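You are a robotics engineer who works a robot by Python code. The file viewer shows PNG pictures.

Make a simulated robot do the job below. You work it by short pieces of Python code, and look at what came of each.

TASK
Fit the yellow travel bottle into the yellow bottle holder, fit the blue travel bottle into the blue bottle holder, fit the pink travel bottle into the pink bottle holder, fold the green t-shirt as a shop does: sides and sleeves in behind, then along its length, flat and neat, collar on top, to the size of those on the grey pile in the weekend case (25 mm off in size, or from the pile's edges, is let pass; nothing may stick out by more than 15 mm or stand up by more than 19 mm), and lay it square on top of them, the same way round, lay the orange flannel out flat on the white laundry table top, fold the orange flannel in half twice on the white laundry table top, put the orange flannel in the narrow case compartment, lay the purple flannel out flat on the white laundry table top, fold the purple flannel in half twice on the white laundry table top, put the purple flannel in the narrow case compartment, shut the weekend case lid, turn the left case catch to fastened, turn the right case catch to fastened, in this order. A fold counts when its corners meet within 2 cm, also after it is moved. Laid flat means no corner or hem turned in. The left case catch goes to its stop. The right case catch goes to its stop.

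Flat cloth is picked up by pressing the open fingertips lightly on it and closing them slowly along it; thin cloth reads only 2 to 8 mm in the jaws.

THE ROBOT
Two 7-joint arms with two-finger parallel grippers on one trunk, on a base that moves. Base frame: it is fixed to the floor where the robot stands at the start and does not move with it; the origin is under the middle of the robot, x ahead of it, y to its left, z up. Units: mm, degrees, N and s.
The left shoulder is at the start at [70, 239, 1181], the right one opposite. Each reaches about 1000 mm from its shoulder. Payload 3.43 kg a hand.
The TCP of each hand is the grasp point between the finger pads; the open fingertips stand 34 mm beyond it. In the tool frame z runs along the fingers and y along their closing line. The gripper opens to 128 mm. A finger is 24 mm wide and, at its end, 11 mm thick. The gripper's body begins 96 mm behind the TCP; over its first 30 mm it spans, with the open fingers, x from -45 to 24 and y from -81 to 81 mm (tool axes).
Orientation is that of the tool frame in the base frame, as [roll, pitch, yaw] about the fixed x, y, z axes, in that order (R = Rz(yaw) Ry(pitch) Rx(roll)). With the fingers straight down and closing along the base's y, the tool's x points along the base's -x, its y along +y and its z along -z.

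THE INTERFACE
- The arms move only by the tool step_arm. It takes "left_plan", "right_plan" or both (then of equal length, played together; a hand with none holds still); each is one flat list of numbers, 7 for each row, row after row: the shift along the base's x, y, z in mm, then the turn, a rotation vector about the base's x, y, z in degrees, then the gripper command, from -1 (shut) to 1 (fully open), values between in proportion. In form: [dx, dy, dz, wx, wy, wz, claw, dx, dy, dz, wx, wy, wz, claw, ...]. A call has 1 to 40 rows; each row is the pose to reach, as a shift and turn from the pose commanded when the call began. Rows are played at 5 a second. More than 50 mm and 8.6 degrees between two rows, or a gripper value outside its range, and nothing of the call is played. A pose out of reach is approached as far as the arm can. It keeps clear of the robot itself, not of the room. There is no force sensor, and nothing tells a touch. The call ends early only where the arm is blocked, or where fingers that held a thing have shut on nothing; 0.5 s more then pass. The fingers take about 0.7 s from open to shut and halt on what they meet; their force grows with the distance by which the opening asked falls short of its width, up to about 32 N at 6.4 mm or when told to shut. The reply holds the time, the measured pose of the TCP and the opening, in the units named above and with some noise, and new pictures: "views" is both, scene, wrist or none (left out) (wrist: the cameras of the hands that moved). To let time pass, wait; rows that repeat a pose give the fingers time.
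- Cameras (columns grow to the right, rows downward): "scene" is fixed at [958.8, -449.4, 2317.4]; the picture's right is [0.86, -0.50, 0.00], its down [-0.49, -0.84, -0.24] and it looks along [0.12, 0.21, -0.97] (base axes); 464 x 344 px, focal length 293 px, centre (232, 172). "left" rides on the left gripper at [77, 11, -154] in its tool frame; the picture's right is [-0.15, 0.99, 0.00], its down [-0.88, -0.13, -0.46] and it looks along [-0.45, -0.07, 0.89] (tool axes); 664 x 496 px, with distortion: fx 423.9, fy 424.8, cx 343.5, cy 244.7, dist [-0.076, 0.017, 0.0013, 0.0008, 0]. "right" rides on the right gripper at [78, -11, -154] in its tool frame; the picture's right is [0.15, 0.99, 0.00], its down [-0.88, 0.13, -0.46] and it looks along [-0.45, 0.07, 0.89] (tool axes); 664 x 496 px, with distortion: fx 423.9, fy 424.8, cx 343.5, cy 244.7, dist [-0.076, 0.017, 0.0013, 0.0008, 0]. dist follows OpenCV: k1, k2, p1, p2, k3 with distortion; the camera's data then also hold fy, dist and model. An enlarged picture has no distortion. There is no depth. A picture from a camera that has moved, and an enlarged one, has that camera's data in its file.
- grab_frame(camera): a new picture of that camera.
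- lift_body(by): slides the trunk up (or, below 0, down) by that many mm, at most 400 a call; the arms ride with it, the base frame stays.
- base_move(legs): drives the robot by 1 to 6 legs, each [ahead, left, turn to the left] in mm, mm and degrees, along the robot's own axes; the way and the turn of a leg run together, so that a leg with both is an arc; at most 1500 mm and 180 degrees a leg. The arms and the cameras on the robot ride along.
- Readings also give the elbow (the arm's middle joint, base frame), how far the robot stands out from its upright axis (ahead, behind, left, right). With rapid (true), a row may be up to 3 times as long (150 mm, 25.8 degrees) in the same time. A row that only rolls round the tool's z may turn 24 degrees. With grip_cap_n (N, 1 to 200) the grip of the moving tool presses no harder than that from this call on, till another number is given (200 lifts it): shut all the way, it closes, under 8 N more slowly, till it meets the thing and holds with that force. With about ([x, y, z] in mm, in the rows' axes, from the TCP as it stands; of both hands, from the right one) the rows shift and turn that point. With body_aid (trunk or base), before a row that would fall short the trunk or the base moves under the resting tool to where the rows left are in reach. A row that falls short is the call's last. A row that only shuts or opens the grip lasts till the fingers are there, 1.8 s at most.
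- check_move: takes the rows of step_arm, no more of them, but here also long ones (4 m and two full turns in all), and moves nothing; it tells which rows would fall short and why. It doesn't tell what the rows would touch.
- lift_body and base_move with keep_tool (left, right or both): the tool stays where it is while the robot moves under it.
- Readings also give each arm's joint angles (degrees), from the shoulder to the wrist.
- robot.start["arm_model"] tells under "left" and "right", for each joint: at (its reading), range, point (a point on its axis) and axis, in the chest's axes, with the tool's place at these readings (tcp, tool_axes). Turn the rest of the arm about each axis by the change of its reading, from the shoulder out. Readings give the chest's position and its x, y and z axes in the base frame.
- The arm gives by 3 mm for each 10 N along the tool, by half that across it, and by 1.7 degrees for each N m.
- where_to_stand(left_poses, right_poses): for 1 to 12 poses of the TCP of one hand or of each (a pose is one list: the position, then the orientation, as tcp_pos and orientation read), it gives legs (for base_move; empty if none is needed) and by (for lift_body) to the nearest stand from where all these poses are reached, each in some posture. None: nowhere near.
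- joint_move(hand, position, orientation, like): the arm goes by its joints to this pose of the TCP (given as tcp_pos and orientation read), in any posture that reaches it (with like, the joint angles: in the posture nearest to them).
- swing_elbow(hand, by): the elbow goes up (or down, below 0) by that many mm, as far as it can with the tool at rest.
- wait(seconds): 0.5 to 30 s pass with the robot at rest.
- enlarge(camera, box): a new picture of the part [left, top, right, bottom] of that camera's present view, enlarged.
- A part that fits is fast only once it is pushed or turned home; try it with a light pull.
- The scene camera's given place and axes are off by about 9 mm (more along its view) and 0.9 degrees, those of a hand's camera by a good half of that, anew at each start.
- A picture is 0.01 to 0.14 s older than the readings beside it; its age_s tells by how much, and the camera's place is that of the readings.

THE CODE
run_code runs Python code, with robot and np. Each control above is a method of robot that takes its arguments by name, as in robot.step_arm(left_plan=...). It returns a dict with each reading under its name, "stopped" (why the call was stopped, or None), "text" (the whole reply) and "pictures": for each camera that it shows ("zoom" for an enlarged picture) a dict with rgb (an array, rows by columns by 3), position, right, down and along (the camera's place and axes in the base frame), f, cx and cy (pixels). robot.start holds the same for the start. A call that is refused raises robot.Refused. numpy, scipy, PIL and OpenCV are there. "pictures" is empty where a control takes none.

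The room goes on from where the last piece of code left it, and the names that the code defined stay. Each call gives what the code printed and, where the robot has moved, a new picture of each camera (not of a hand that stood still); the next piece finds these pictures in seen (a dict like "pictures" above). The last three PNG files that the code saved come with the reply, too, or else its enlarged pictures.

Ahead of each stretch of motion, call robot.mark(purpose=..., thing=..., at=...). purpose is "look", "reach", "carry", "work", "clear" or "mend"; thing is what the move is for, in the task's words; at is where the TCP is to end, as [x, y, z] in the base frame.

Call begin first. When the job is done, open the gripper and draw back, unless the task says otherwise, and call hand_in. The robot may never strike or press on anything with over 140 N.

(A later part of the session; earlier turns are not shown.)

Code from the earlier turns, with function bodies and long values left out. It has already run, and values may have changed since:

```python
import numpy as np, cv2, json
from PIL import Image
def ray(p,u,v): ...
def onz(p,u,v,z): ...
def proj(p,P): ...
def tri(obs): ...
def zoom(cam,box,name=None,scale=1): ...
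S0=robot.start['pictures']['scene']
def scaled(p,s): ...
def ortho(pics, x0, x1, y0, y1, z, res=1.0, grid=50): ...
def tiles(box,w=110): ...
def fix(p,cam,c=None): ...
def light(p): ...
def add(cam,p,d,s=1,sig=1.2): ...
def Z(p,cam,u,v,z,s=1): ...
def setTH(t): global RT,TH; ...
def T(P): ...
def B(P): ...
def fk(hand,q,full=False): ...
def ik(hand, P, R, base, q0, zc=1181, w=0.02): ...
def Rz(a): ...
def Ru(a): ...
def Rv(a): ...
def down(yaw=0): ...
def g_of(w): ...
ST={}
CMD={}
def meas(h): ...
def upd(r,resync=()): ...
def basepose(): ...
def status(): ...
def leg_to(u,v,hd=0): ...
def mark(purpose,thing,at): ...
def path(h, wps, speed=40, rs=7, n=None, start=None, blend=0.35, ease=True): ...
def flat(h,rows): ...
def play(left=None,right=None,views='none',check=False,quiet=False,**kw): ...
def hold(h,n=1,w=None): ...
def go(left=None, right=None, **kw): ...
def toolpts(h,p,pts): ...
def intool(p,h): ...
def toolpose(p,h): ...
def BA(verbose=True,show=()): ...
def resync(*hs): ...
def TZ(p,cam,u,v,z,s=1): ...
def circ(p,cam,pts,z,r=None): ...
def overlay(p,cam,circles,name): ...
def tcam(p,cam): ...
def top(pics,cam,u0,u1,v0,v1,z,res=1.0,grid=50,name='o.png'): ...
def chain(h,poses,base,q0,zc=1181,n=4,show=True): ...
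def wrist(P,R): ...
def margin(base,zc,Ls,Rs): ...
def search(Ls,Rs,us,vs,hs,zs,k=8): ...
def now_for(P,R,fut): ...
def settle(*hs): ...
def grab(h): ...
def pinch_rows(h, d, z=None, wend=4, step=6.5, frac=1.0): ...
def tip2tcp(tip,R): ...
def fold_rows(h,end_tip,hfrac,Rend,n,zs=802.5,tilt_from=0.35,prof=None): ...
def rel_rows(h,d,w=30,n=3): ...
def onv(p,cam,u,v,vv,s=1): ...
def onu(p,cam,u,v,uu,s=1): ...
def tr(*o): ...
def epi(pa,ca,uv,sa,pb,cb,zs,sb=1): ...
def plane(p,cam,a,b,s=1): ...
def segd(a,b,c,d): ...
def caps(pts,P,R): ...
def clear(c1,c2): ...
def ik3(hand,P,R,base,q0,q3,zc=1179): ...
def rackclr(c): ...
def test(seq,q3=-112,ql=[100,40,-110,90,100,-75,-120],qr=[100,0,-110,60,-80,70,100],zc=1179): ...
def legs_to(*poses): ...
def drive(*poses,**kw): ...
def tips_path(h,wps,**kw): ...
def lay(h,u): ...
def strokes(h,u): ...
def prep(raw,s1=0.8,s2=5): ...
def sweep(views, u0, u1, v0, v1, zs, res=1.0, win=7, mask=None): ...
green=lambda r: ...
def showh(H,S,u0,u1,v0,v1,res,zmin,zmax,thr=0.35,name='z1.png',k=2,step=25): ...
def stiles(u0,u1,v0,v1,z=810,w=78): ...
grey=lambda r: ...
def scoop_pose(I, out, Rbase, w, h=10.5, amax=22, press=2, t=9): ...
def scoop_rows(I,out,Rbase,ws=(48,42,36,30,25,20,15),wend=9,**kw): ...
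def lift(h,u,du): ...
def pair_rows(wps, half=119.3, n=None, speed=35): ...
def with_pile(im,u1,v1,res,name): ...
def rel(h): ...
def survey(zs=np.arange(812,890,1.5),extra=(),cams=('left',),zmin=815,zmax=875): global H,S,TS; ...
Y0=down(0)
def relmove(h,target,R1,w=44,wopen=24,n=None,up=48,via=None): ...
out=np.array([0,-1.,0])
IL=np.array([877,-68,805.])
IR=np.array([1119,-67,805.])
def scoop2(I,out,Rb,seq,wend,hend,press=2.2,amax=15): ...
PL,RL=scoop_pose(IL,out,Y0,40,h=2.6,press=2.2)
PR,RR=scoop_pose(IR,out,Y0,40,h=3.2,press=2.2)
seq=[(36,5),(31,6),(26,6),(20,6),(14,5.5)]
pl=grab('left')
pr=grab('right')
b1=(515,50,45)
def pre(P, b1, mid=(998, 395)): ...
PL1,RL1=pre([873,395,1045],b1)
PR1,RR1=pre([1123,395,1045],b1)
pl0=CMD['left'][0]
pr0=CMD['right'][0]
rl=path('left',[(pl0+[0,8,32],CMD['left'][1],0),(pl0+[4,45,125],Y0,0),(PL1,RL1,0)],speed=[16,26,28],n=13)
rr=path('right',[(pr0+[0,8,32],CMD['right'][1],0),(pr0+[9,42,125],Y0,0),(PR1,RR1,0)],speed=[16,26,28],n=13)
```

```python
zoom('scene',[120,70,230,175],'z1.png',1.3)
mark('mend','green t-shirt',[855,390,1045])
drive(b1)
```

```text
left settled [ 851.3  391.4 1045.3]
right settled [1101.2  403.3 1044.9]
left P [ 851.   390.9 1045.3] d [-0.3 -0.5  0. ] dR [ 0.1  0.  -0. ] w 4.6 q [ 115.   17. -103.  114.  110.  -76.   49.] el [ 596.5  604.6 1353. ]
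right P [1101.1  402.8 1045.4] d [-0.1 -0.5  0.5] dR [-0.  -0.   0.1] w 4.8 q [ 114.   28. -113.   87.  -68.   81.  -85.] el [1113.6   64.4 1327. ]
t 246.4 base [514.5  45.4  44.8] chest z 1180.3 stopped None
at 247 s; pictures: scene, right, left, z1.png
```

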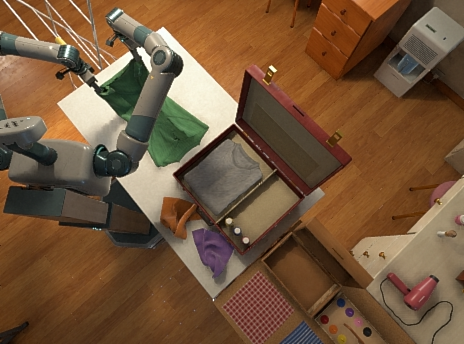

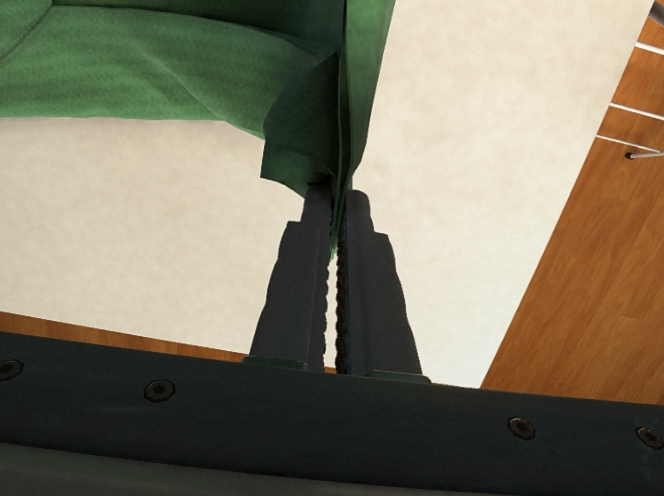

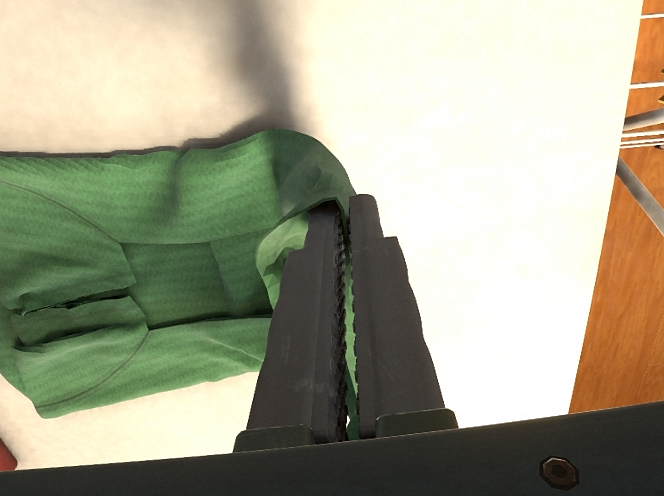

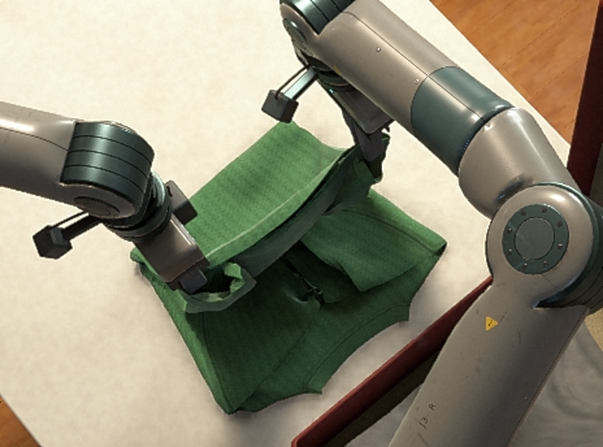

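```python
TS2=stiles(780,1220,-140,330,810,78)
im,_=top(TS2,'scene',780,1220,-150,400,806,0.5,name='z1.png')
zoom('scene',[75,30,185,112],'z2.png',1.4)
zl=zoom('left',[0,130,330,430],'z3.png',1.4)
```

```text
at 247 s; pictures: z1.png, z2.png, z3.png
```

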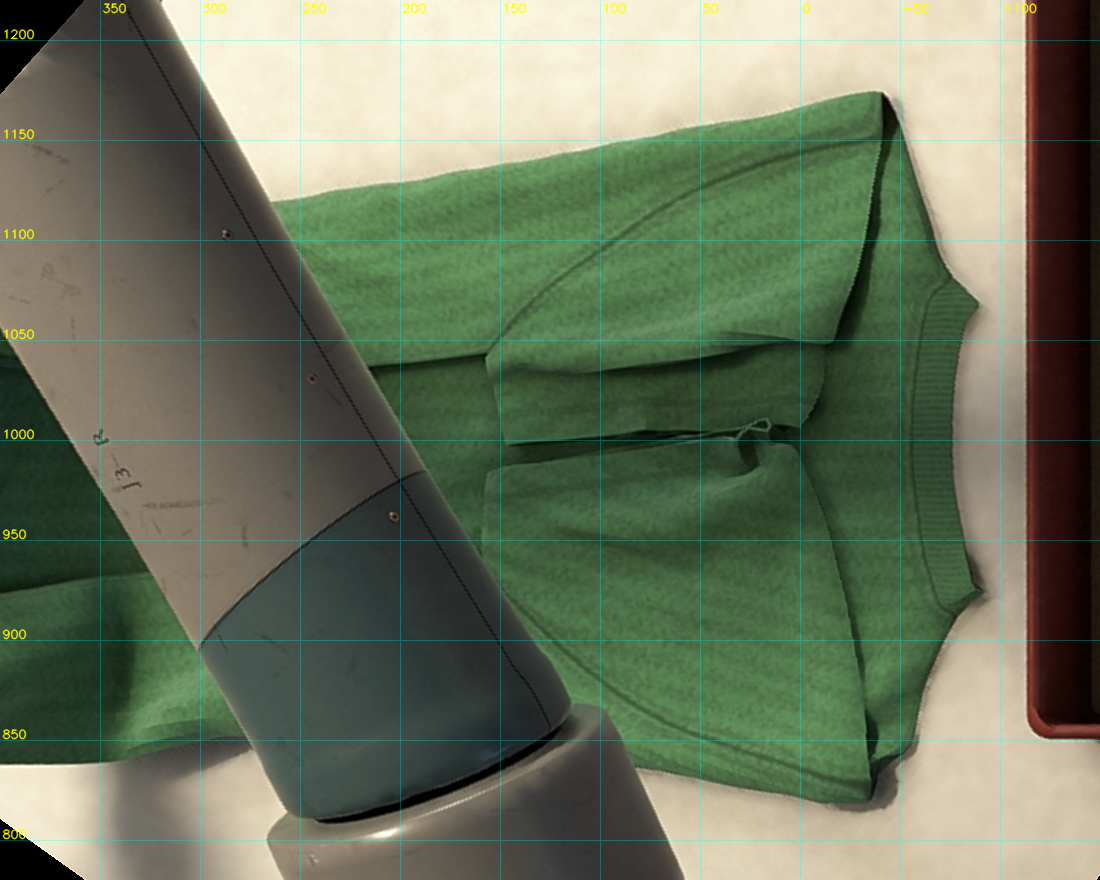

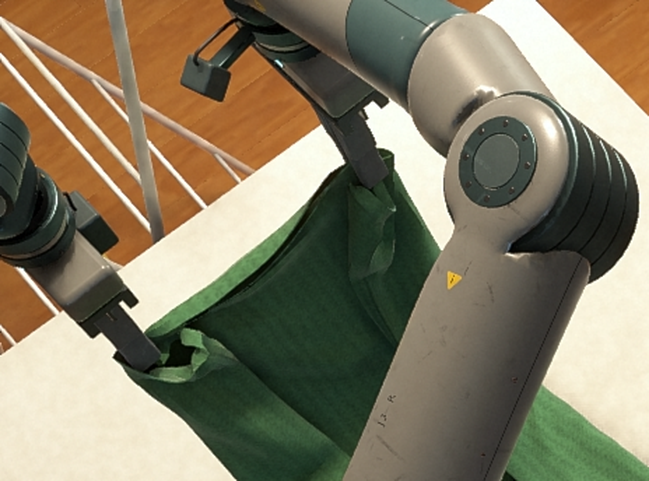

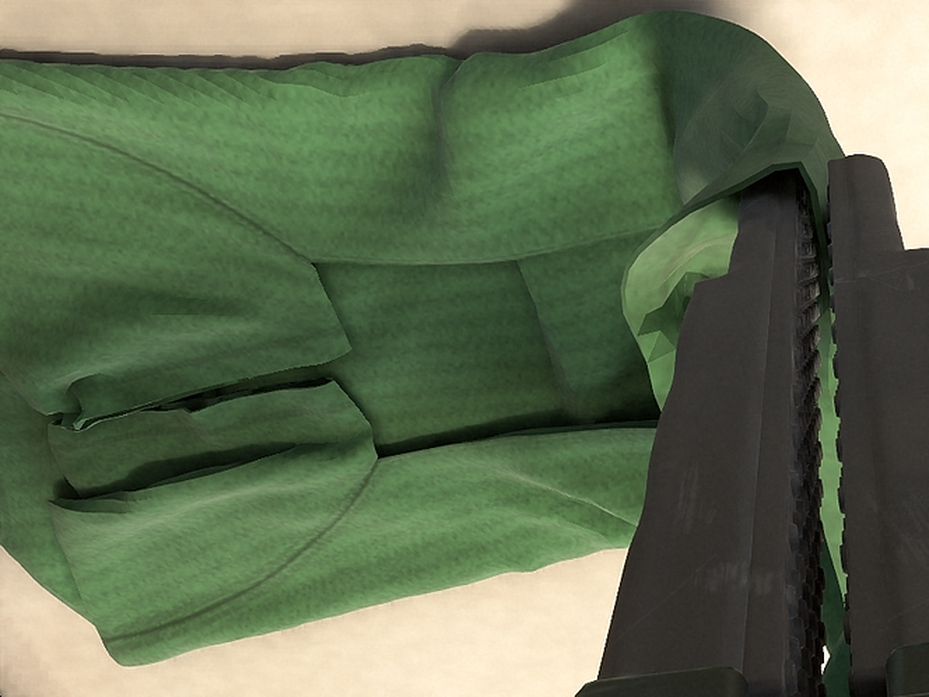

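```python
b=basepose()
for vv in (560,570,580,590):
    for ln in (0,5,10):
        R=Rv(-ln)@Y0
        P=tip2tcp([1115,vv,814],R)
        c=robot.check_move(right_plan=flat('right',[(P,R,0.)]))
        print(vv,ln,np.round(wrist(P,R)),c['text'][:150])
test([(b,CMD['left'][0],Y0,CMD['right'][0],Y0),(b,np.array([857,500,960.]),Y0,np.array([1115,500,960.]),Y0),(b,np.array([857,580,848.]),Y0,np.array([1115,560,848.]),Y0)],q3=-103,ql=list(ST['left_joint angles']),qr=list(ST['right_joint angles']))
test([(b,np.array([857,580,848.]),Y0,np.array([1115,560,848.]),Y0)],q3=-120,ql=list(ST['left_joint angles']),qr=list(ST['right_joint angles']))
```

```text
560 0 [1115.  560. 1084.] every row is in reach
560 5 [1091.  560. 1083.] every row is in reach
560 10 [1068.  560. 1080.] every row is in reach
570 0 [1115.  570. 1084.] every row is in reach
570 5 [1091.  570. 1083.] every row is in reach
570 10 [1068.  570. 1080.] every row is in reach
580 0 [1115.  580. 1084.] every row is in reach
580 5 [1091.  580. 1083.] every row is in reach
580 10 [1068.  580. 1080.] every row is in reach
590 0 [1115.  590. 1084.] every row is in reach
590 5 [1091.  590. 1083.] every row is in reach
590 10 [1068.  590. 1080.] every row is in reach
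   [ 115.   18. -103.  113.  110.  -77.   45.] 0 [ 598.  605. 1348.] | [ 111.   27. -110.   85.  -70.   82.  -82.] 0 [1116.   67. 1314.] clr 95 rack 47
   [ 101.   26. -103.  106.   98.  -80.   33.] 0 [ 562.  655. 1252.] | [ 100.   14. -110.   62.  -73.   80.  -90.] 0 [1082.  167. 1246.] clr 103 rack 46
   [  89.   30. -103.   96.   88.  -77.   22.] 0 [ 541.  670. 1163.] | [  88.    1. -110.   37.  -75.   77. -101.] 0 [1022.  243. 1154.] clr 104 rack 20
   [  99.   26. -120.   96.   97.  -64.   21.] 0 [ 562.  659. 1229.] | [  88.    1. -110.   37.  -75.   77. -101.] 0 [1022.  243. 1154.] clr 104 rack 20
at 247 s; pictures: scene
```

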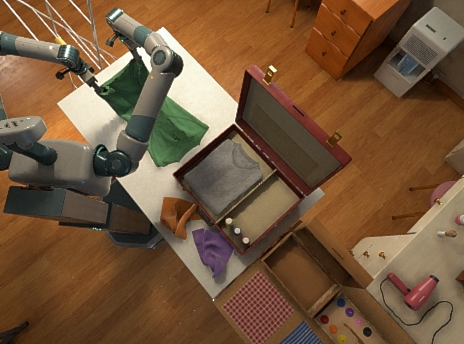

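```python
mark('mend','green t-shirt',[857,570,852])
rl=path('left',[([855,465,995],Y0,0),([857,535,915],Y0,0),([857,570,852],Y0,0)],speed=[26,26,18],n=13)
rr=path('right',[([1110,468,995],Y0,0),([1114,535,915],Y0,0),([1114,570,852],Y0,0)],speed=[26,26,18],n=13)
go(left=rl,right=rr)
TS2=stiles(780,1220,-140,640,810,78)
im,_=top(TS2,'scene',780,1220,-150,650,806,0.6,name='z1.png')
```

```text
left P [857.7 569.8 852.2] d [ 0.7 -0.2  0.2] dR [ 0.1  0.1 -0. ] w 4.6 q [  97.   27. -114.   98.   93.  -68.   24.] el [ 555.   662.8 1215. ]
right P [1114.3  569.8  852.3] d [ 0.3 -0.2  0.3] dR [ 0.2 -0.1 -0. ] w 4.9 q [  90.    1. -113.   38.  -72.   76. -100.] el [1021.2  246.5 1165. ]
t 250.4 base [514.4  45.3  44.8] chest z 1180.4 stopped None
at 250 s; pictures: scene, right, left, z1.png
```

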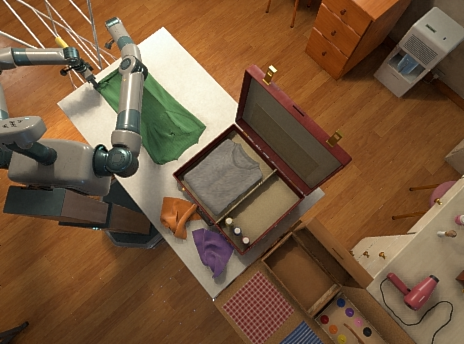

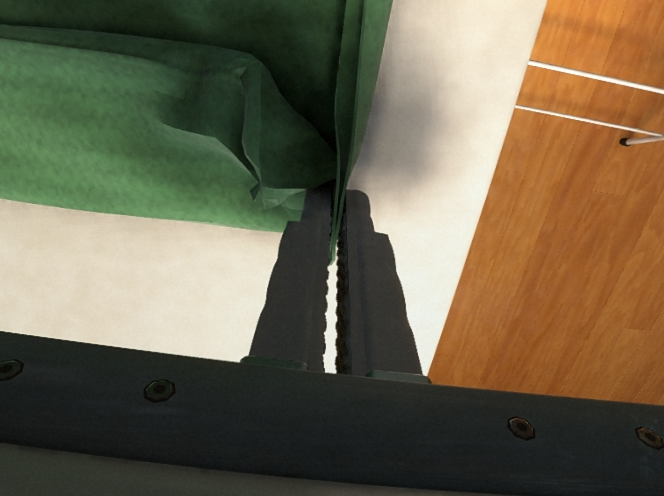

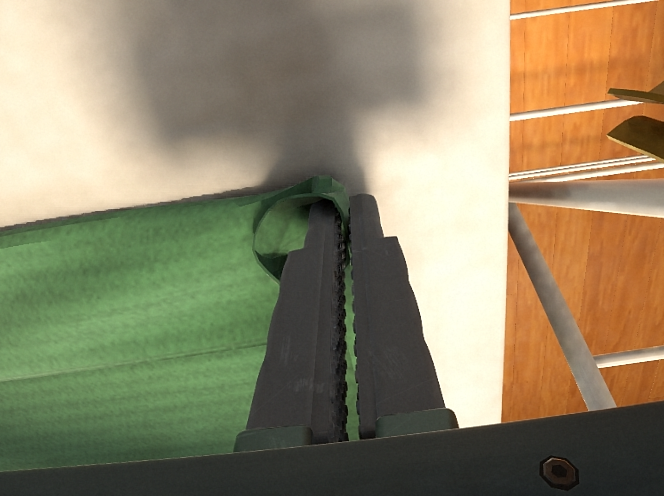

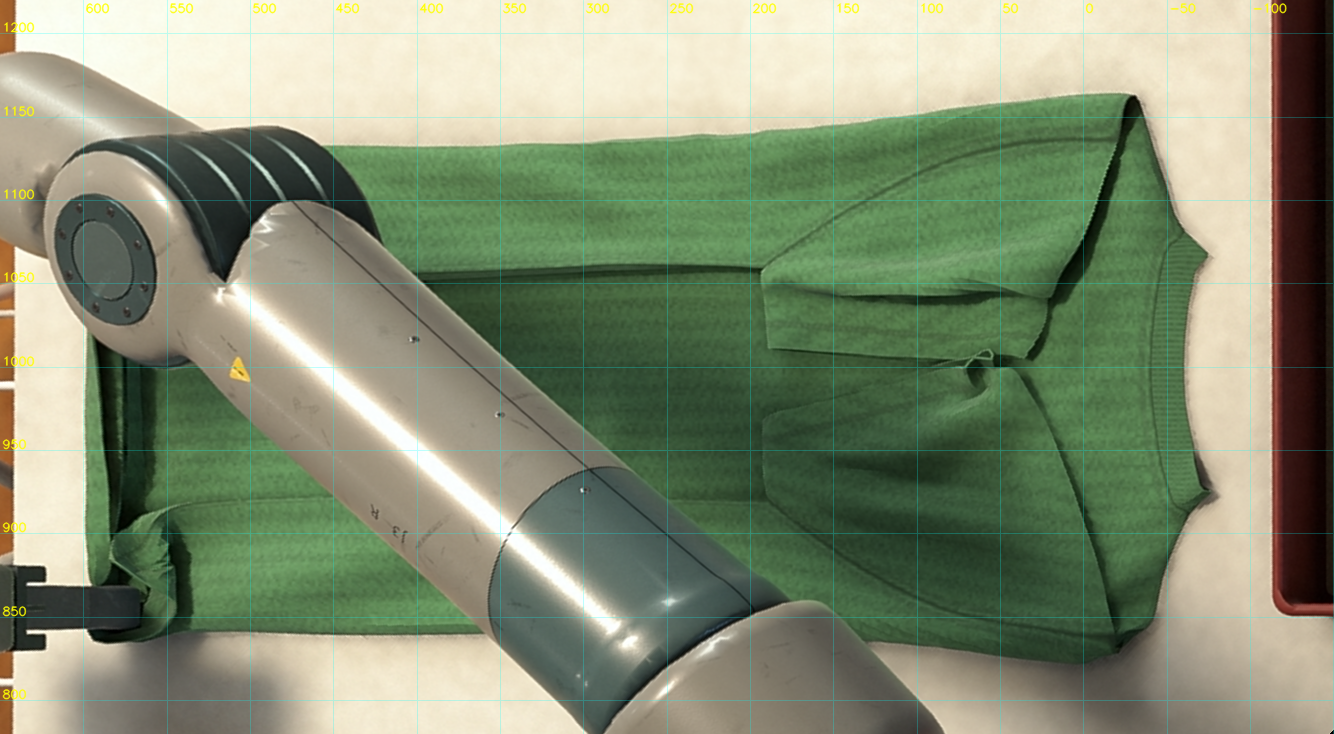

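```python
mark('clear','green t-shirt',[857,590,910])
def stroke(h,u):
    return [(np.array([u,571,846.]),Y0,0.),(np.array([u,574,844.]),Y0,22.),(np.array([u,578,844.]),Y0,22.),(np.array([u,586,844.]),Y0,22.),(np.array([u,595,845.]),Y0,20.),(np.array([u,600,849.]),Y0,18.),
            (np.array([u,599,866.]),Y0,18.),(np.array([u,590,895.]),Y0,26.),(np.array([u,578,918.]),Y0,36.),(np.array([u,572,925.]),Y0,40.)]
go(left=stroke('left',857),right=stroke('right',1114))
TS2=stiles(780,1220,-140,640,810,78)
im,_=top(TS2,'scene',780,1220,-150,650,806,0.6,name='z1.png')
```

```text
NOT PLAYED 10 right hand would fall short: row 5, 6, 7 (row 5: the arm is stretched; short by 5.0 mm and 0.0 degrees; another posture of the arm reaches the last pose; with body_aid the robot looks for a place from which the rows are in reach)
Traceback (most recent call last):
  File "code116", line 5, in <module>
    go(left=stroke('left',857),right=stroke('right',1114))
    ~~^^^^^^^^^^^^^^^^^^^^^^^^^^^^^^^^^^^^^^^^^^^^^^^^^^^^
  File "code17", line 10, in go
    print('NOT PLAYED',N,c['text']); raise RuntimeError('out of reach')
                                     ^^^^^^^^^^^^^^^^^^^^^^^^^^^^^^^^^^
RuntimeError: out of reach
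at 250 s; pictures: scene
```

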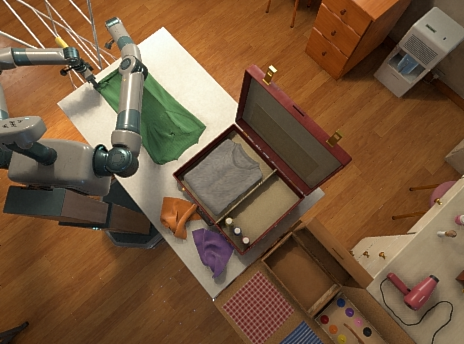

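```python
def stroke(h,u):
    K=[(571,812,0,0),(574,810,0,22),(578,810,1,22),(586,811,2.5,22),(595,812,4,20),(601,816,5,18),(600,833,5,18),(590,861,3.5,26),(578,884,1.5,36),(570,891,0,40)]
    rows=[]
    for v,z,a,w in K:
        R=Ru(a)@Y0; rows.append((tip2tcp([u,v,z],R),R,float(w)))
    return rows
print(Ru(5)@Y0[:,2])
go(left=stroke('left',857),right=stroke('right',1114))
TS2=stiles(780,1220,-140,640,810,78)
im,_=top(TS2,'scene',780,1220,-150,650,806,0.6,name='z1.png')
```

```text
[ 0.   0.1 -1. ]
left P [858.1 569.7 925.1] d [ 1.1 -0.3  0.1] dR [ 0.1 -0.  -0. ] w 39.5 q [ 103.   28. -112.  100.   99.  -73.   23.] el [ 543.7  661.8 1257. ]
right P [1114.1  569.9  925.8] d [ 0.1 -0.1  0.8] dR [ 0.  -0.1  0.1] w 39.7 q [  95.    2. -111.   41.  -71.   81.  -99.] el [1027.2  240.3 1209. ]
t 252.8 base [514.4  45.3  44.8] chest z 1180.6 stopped None
at 253 s; pictures: scene, right, left, z1.png
```

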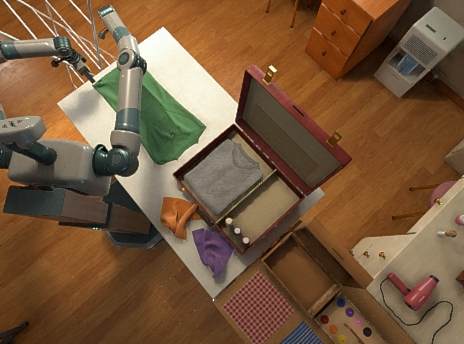

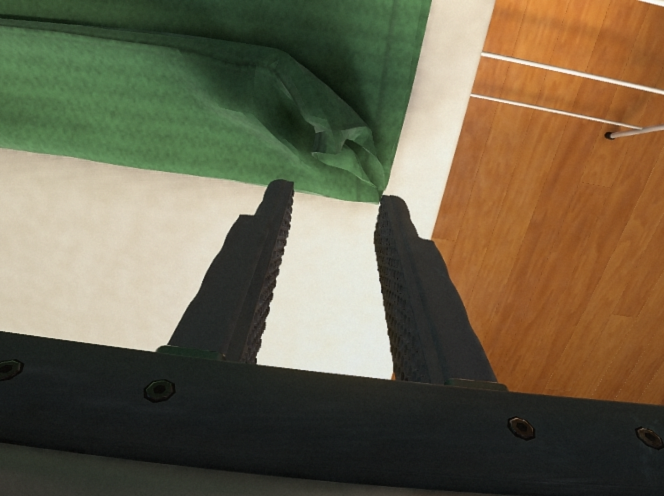

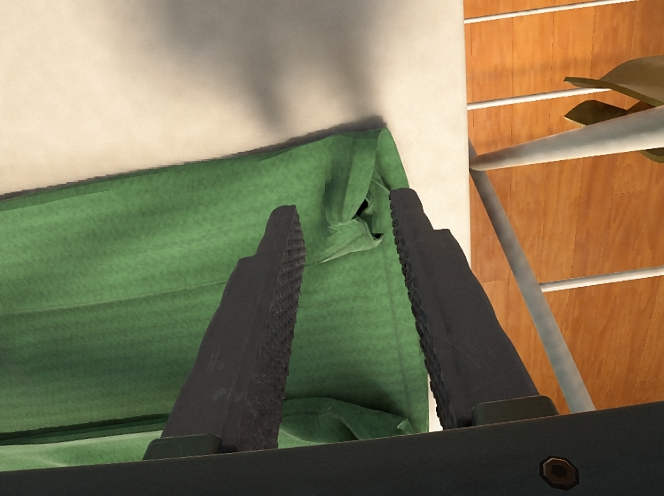

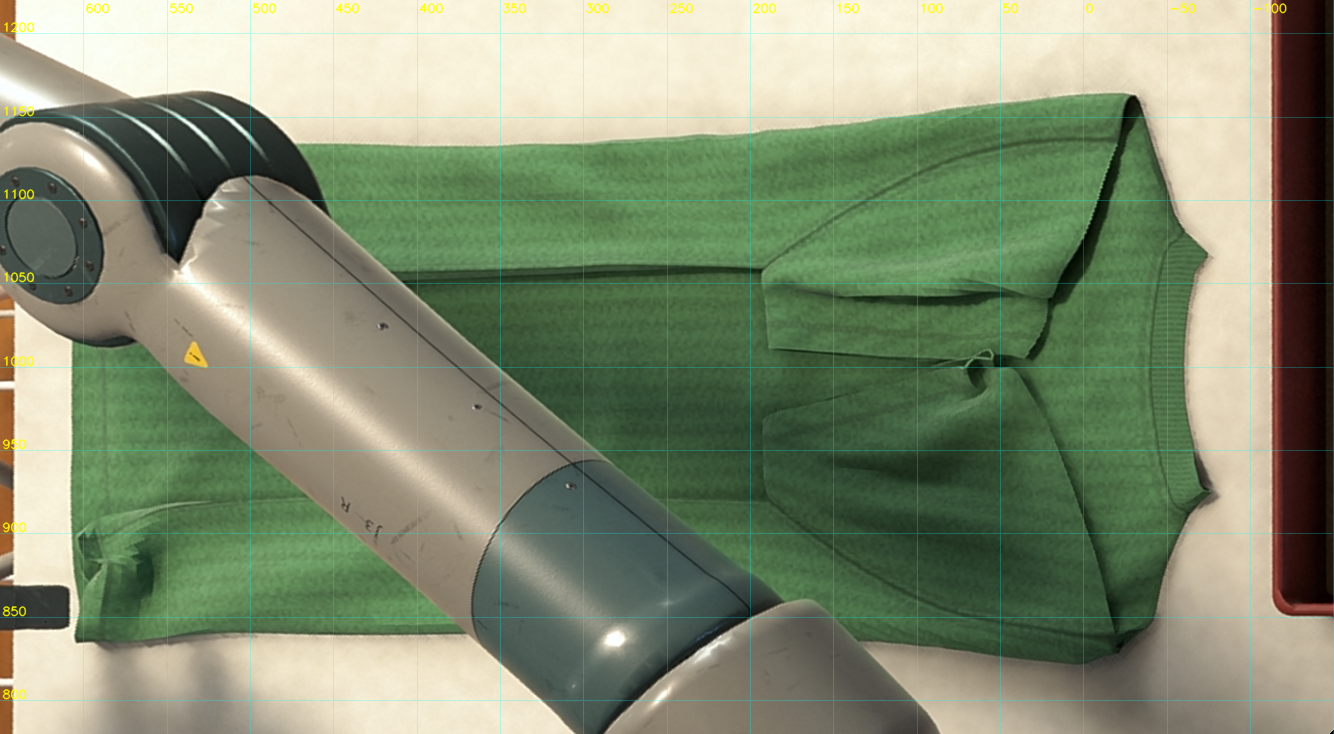

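```python
zl=zoom('left',[260,110,430,280],'z1.png',1.5)
zr=zoom('right',[170,20,420,220],'z2.png',1.5)
a,_=top([zl,grab('left')],'left',810,970,480,640,808,0.3,grid=20,name=None)
b,_=top([zr,grab('right')],'right',1010,1170,480,640,808,0.3,grid=20,name=None)
Image.fromarray(np.hstack([a,b])).save('z3.png')
```

```text
at 253 s; pictures: z1.png, z2.png, z3.png
```

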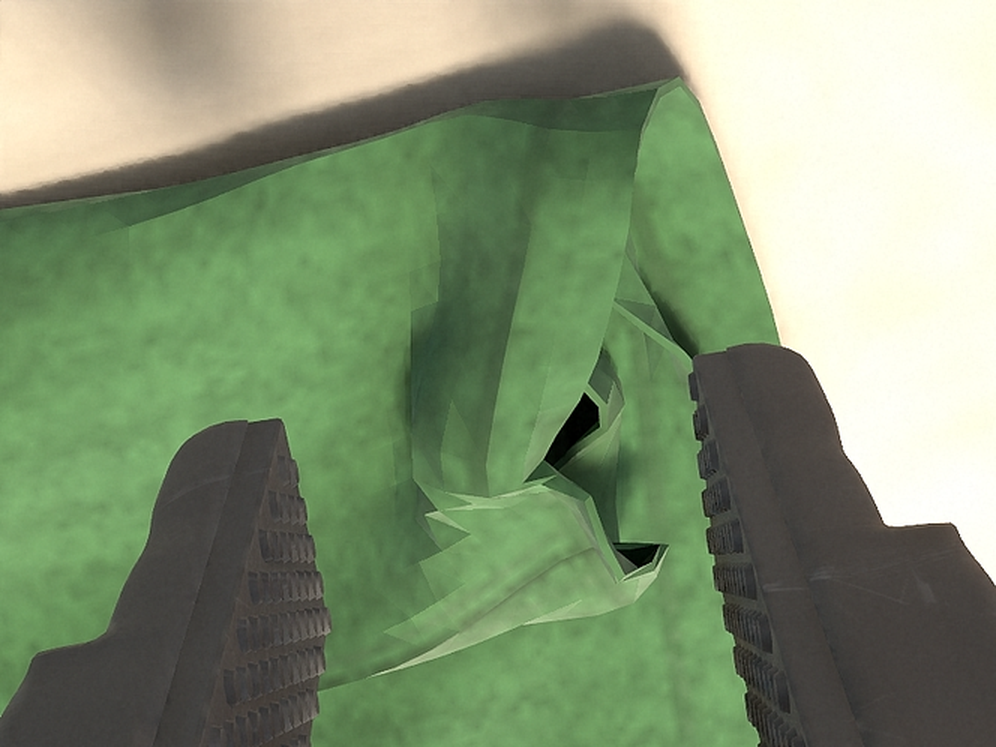

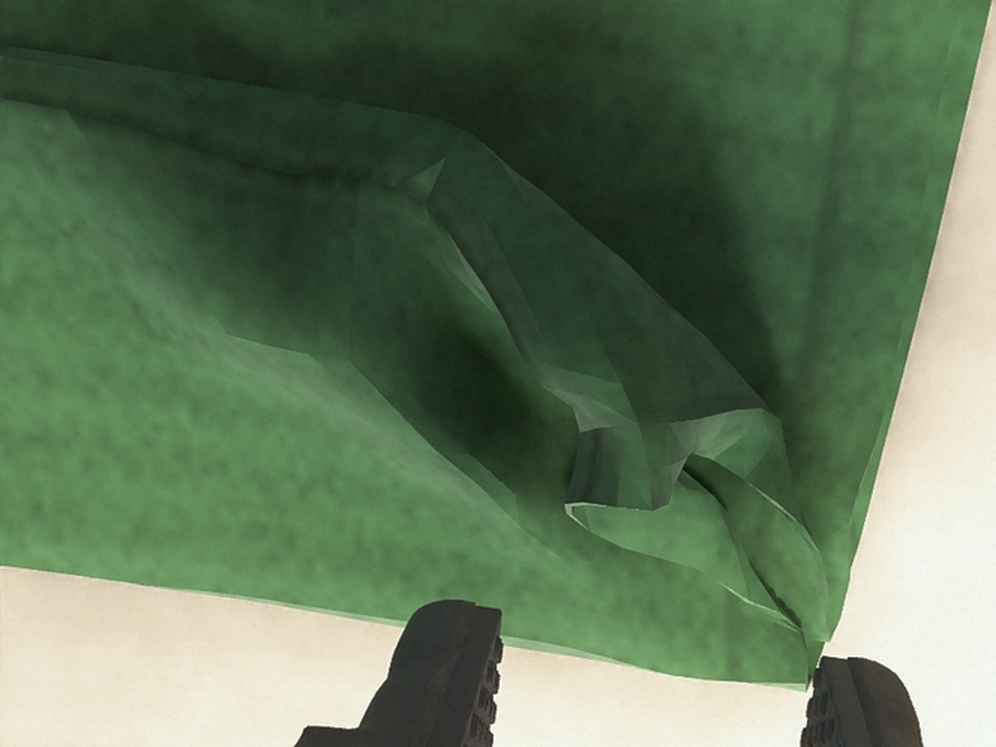

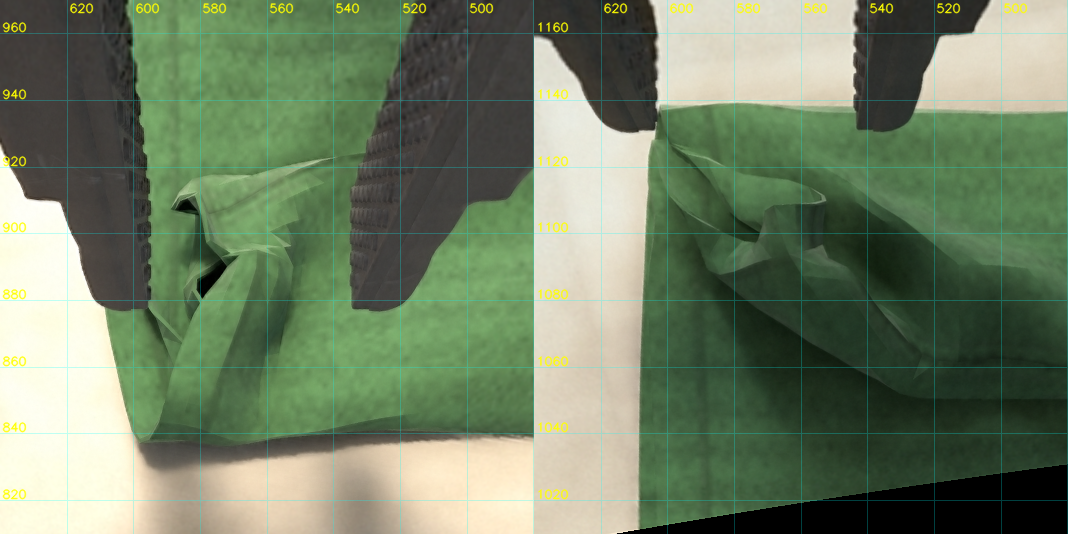

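```python
zl2=zoom('left',[250,360,450,470],'z1.png',1.5)
uv=proj(fix(S0,'scene'),B([[885,580,815]]))[0]; print(uv)
zs=zoom('scene',[uv[0]-20,uv[1]-15,uv[0]+20,uv[1]+15],'z2.png',3)
print(zs['rgb'].shape)
zr2=zoom('right',[290,100,400,210],'z3.png',1.5)
```

```text
[100.5  82.2]
(344, 464, 3)
at 253 s; pictures: z1.png, z2.png, z3.png
```

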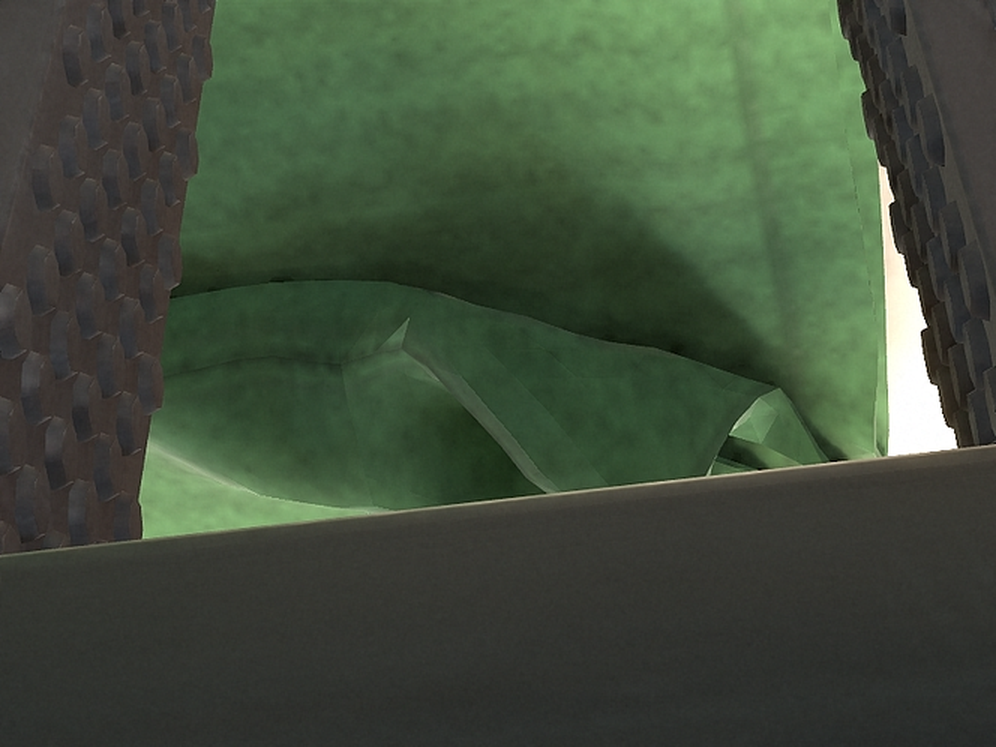

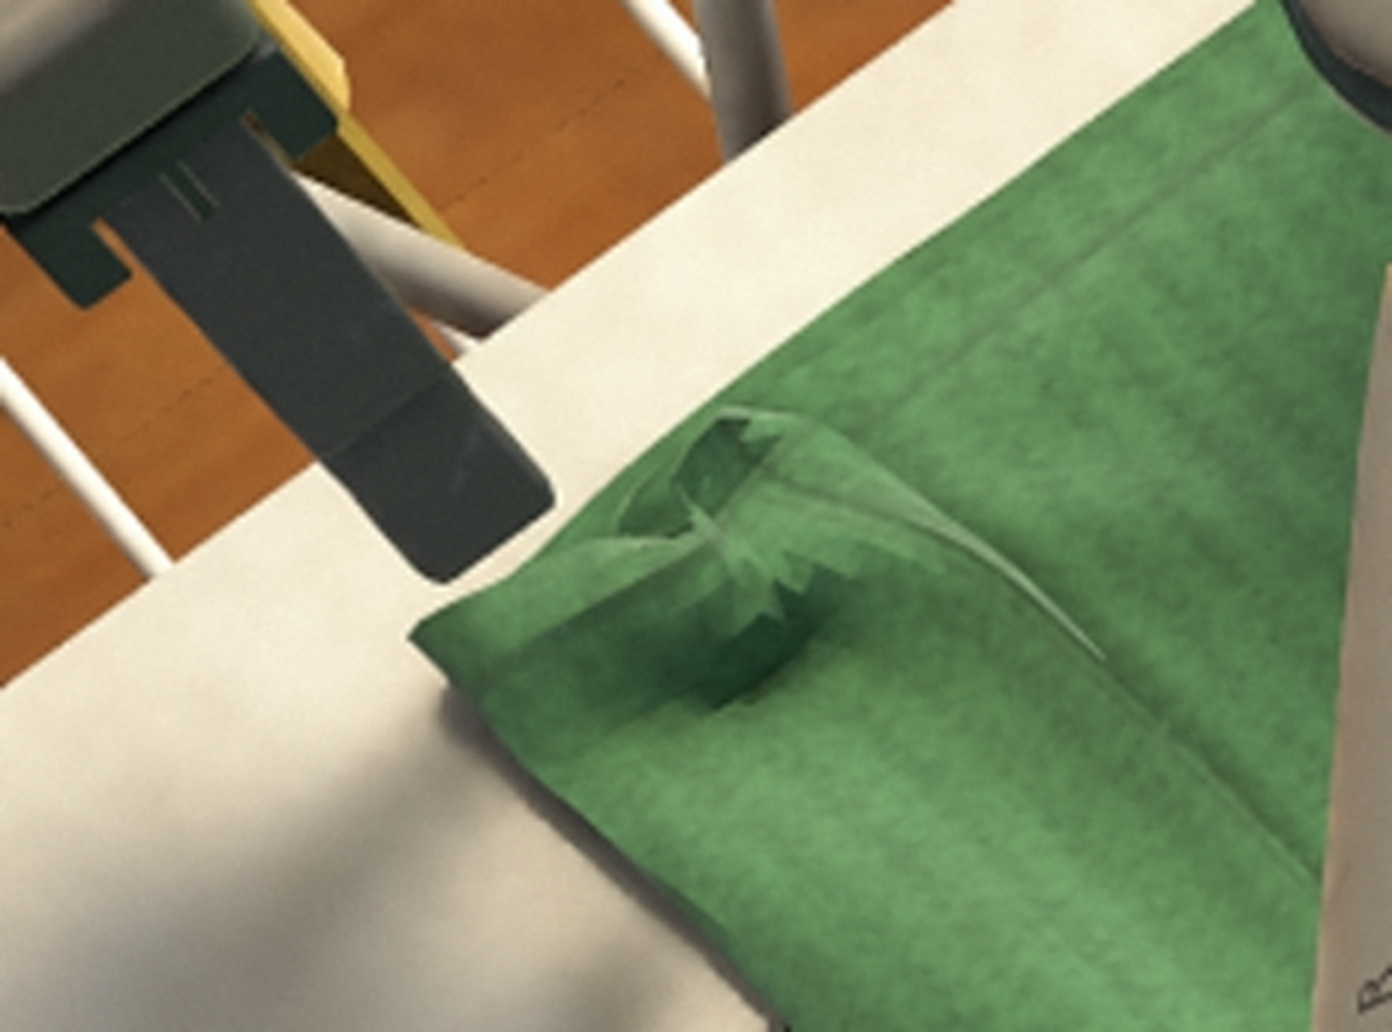

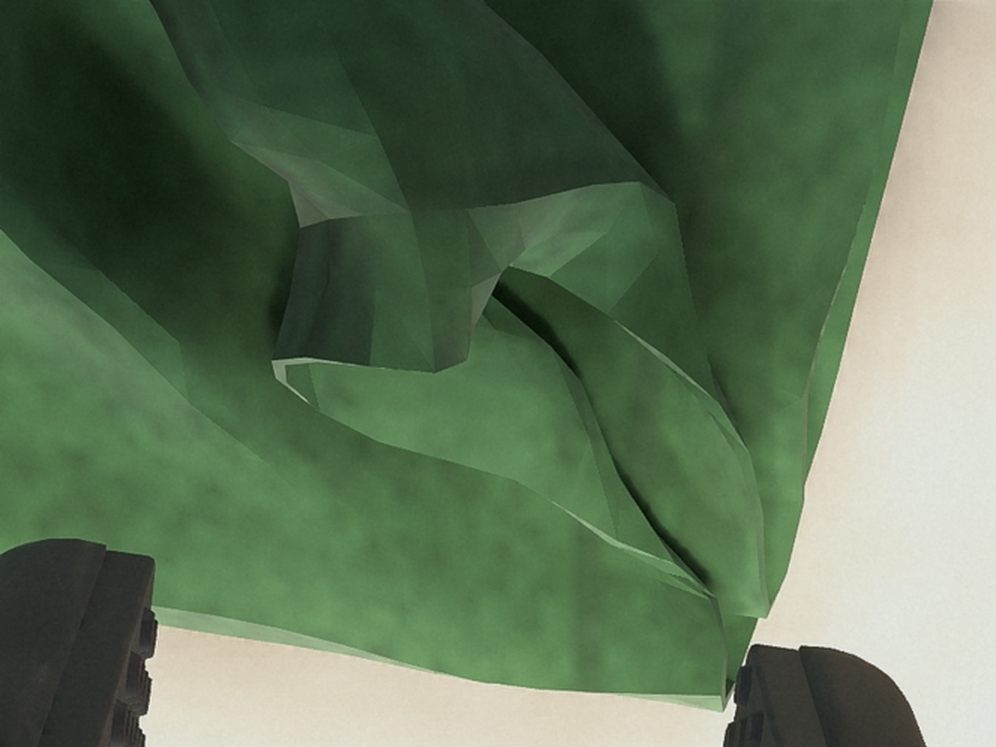

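```python
print('near tip',tr((zl,'left',668,546,1.5),(zs,'scene',720,408,3)))
print('near b',tr((zl,'left',548,465,1.5),(zs,'scene',700,530,3)))
print('near crease corner',tr((zl,'left',675,78,1.5),(zs,'scene',408,637,3)))
print('near seam root',tr((zl,'left',372,675,1.5),(zs,'scene',1105,660,3)))
print('far kink',tr((zl2,'left',410,320,1.5),(zr,'right',445,158,1.5)))
print('far loop',tr((zl2,'left',780,388,1.5),(zr,'right',765,408,1.5)))
for z in (820,830,840): print(z,TZ(zr2,'right',300,358,z,1.5),TZ(zr2,'right',436,372,z,1.5),TZ(zr2,'right',300,226,z,1.5))
```

```text
near tip (array([898.2, 588. , 826.6]), [0.3, 0.3])
near b (array([883. , 572.7, 825.6]), [0.7, 0.7])
near crease corner (array([835.2, 597.1, 815.2]), [0.6, 0.6])
near seam root (array([924.4, 535.4, 794.6]), [5.7, 5.7])
far kink (array([1056.1,  527.6,  812.8]), [0.6, 0.6])
far loop (array([1087.7,  587.2,  808.5]), [2.1, 2.1])
820 [1106.1  555.4  820. ] [1105.4  568.   820. ] [1094.1  553.9  820. ]
830 [1103.4  555.6  830. ] [1102.8  567.7  830. ] [1091.9  554.2  830. ]
840 [1100.7  555.8  840. ] [1100.2  567.4  840. ] [1089.7  554.4  840. ]
at 253 s; pictures: none, as the robot has not moved
```

```python
mark('mend','green t-shirt',[1101,559,846])
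rr=path('right',[([1102,560,880],Y0,30),([1101,559,846],Y0,30)],speed=[22,14],n=7)
rr+=[(np.array([1101,559,846.]),Y0,0.)]*2
rl=path('left',[([846,574,925],Y0,36)],n=5)
go(left=rl,right=rr)
zr=zoom('right',[230,90,440,260],'z1.png',1.3)
```

```text
left P [846.6 573.6 925. ] d [ 0.6 -0.4  0. ] dR [ 0. -0. -0.] w 36.5 q [ 103.   30. -112.  101.   98.  -73.   23.] el [ 532.2  665.9 1256. ]
right P [1101.3  558.8  846.7] d [ 0.3 -0.2  0.7] dR [-0.4 -0.2  0.1] w 2.9 q [  91.    3. -115.   46.  -72.   74.  -96.] el [1033.4  235.2 1173. ]
t 256.2 base [514.4  45.3  44.8] chest z 1178.8 stopped None
at 256 s; pictures: scene, right, left, z1.png
```

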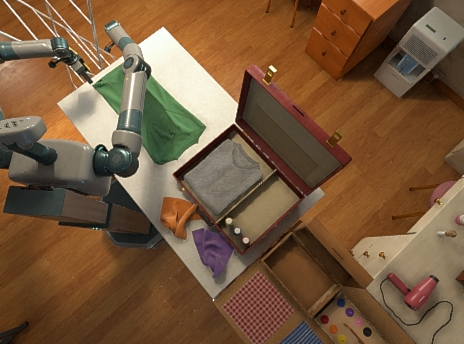

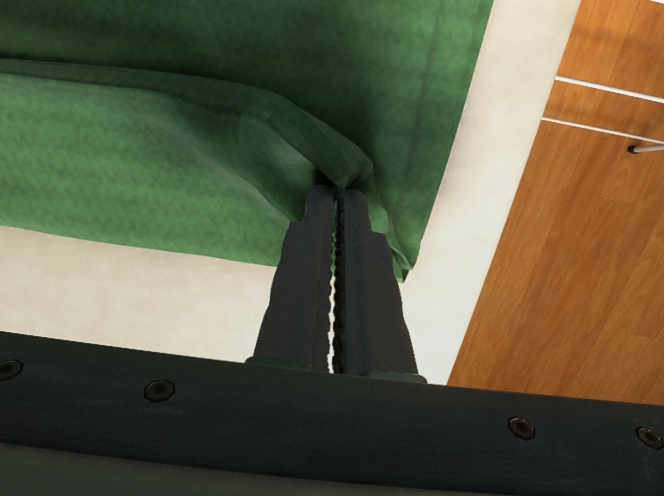

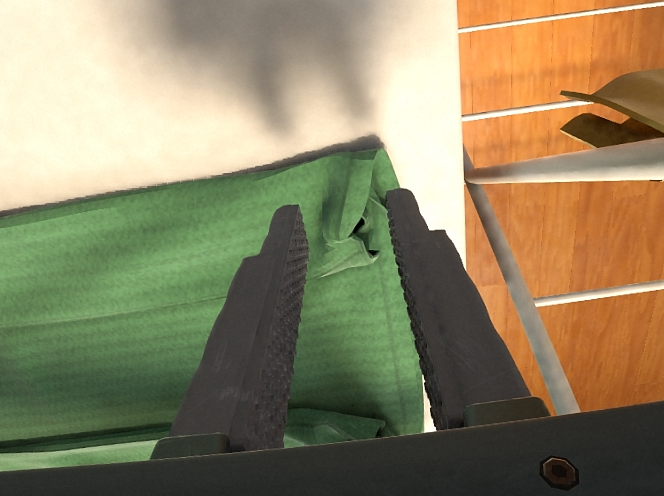

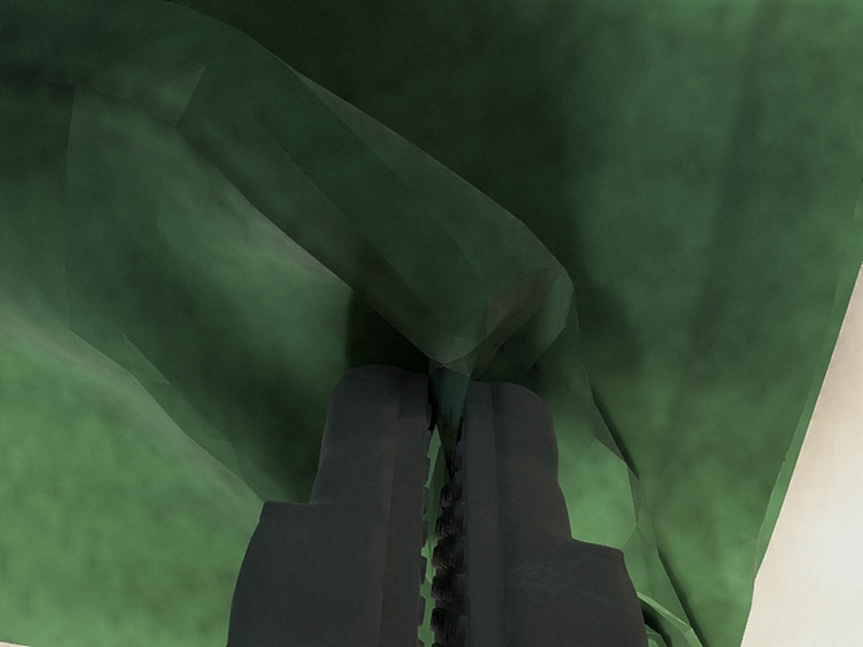

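```python
mark('mend','green t-shirt',[1036,582,850])
rr=path('right',[([1090,563,864],Y0,0),([1062,574,870],Y0,0),([1036,582,852],Y0,0)],speed=14,n=9)
go(right=rr)
zr=zoom('right',[150,40,500,330],'z1.png',1.3)
a,_=top([grab('left')],'left',810,1170,440,640,805,0.4,grid=20,name=None)
b,_=top([grab('right')],'right',810,1170,440,640,805,0.4,grid=20,name=None)
Image.fromarray(np.hstack([a,b])).save('z3.png')
```

```text
left P [846.6 573.6 925.1] d [ 0.6 -0.4  0.1] dR [ 0. -0. -0.] w 36.5 q [ 103.   30. -112.  101.   98.  -73.   23.] el [ 532.2  665.9 1256. ]
right P [1036.3  581.8  852.6] d [ 0.3 -0.2  0.6] dR [-0.4 -0.2 -0. ] w 2.9 q [  92.   -0. -114.   50.  -73.   73.  -88.] el [1014.2  252.8 1182. ]
t 258.6 base [514.4  45.3  44.8] chest z 1178.8 stopped None
at 259 s; pictures: scene, right, z1.png, z3.png
```

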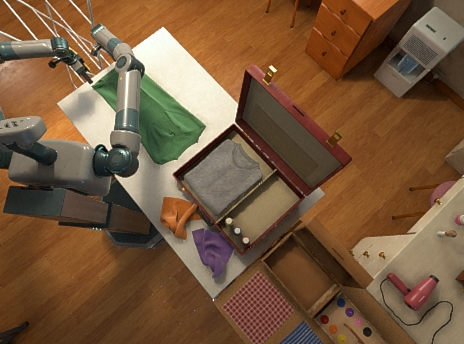

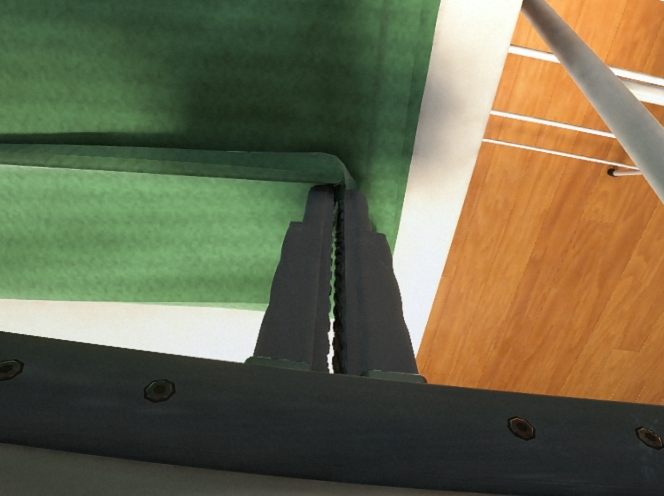

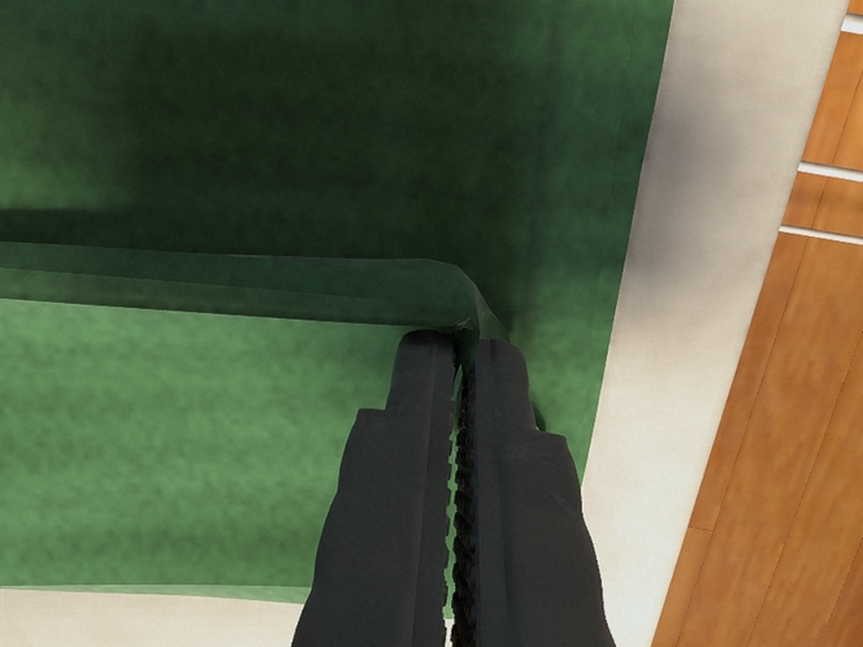

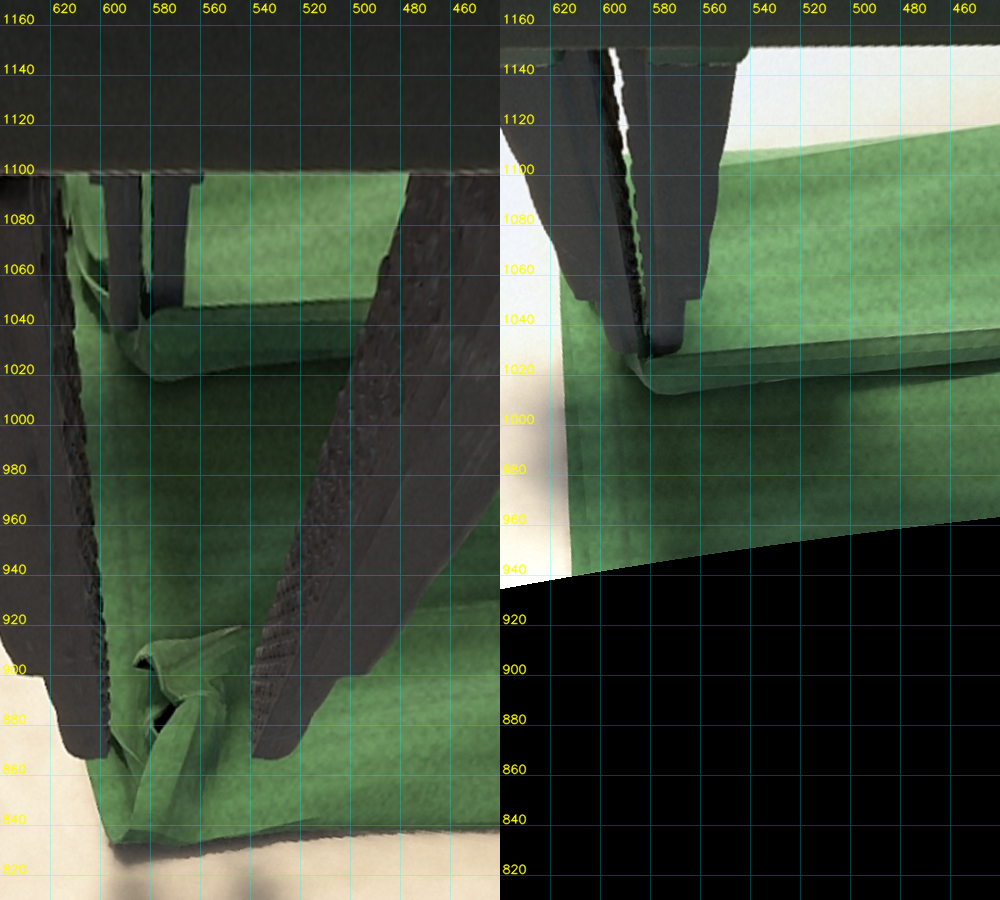

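```python
mark('clear','green t-shirt',[1075,570,925])
K=[(1039,582,813,0,0),(1042,582,809.5,0,0),(1042,584,809,0,18),(1041,588,809,1,18),(1038,597,809,2,18),(1035,607,809,3.5,16),(1033,616,811,4.5,16),(1036,616,830,4.5,16),(1055,598,865,3,24),(1080,572,886,1,34),(1090,560,891,0,36)]
rr=[(tip2tcp([u,v,z],Ru(a)@Y0),Ru(a)@Y0,float(w)) for u,v,z,a,w in K]
go(right=rr)
zr=zoom('right',[100,20,500,320],'z1.png',1.3)
a,_=top([grab('left')],'left',810,1170,440,640,805,0.4,grid=20,name=None)
b,_=top([grab('right')],'right',810,1170,440,640,805,0.4,grid=20,name=None)
Image.fromarray(np.hstack([a,b])).save('z3.png')
```

```text
left P [846.5 573.6 925. ] d [ 0.5 -0.4  0. ] dR [ 0. -0. -0.] w 36.5 q [ 103.   30. -112.  101.   98.  -73.   23.] el [ 532.2  665.9 1256. ]
right P [1090.3  559.4  925.8] d [ 0.3 -0.6  0.8] dR [-0.  -0.   0.1] w 37.0 q [  98.    5. -113.   51.  -70.   78.  -93.] el [1040.6  224.7 1225. ]
t 261.4 base [514.4  45.3  44.8] chest z 1179.2 stopped None
at 261 s; pictures: scene, right, z1.png, z3.png
```

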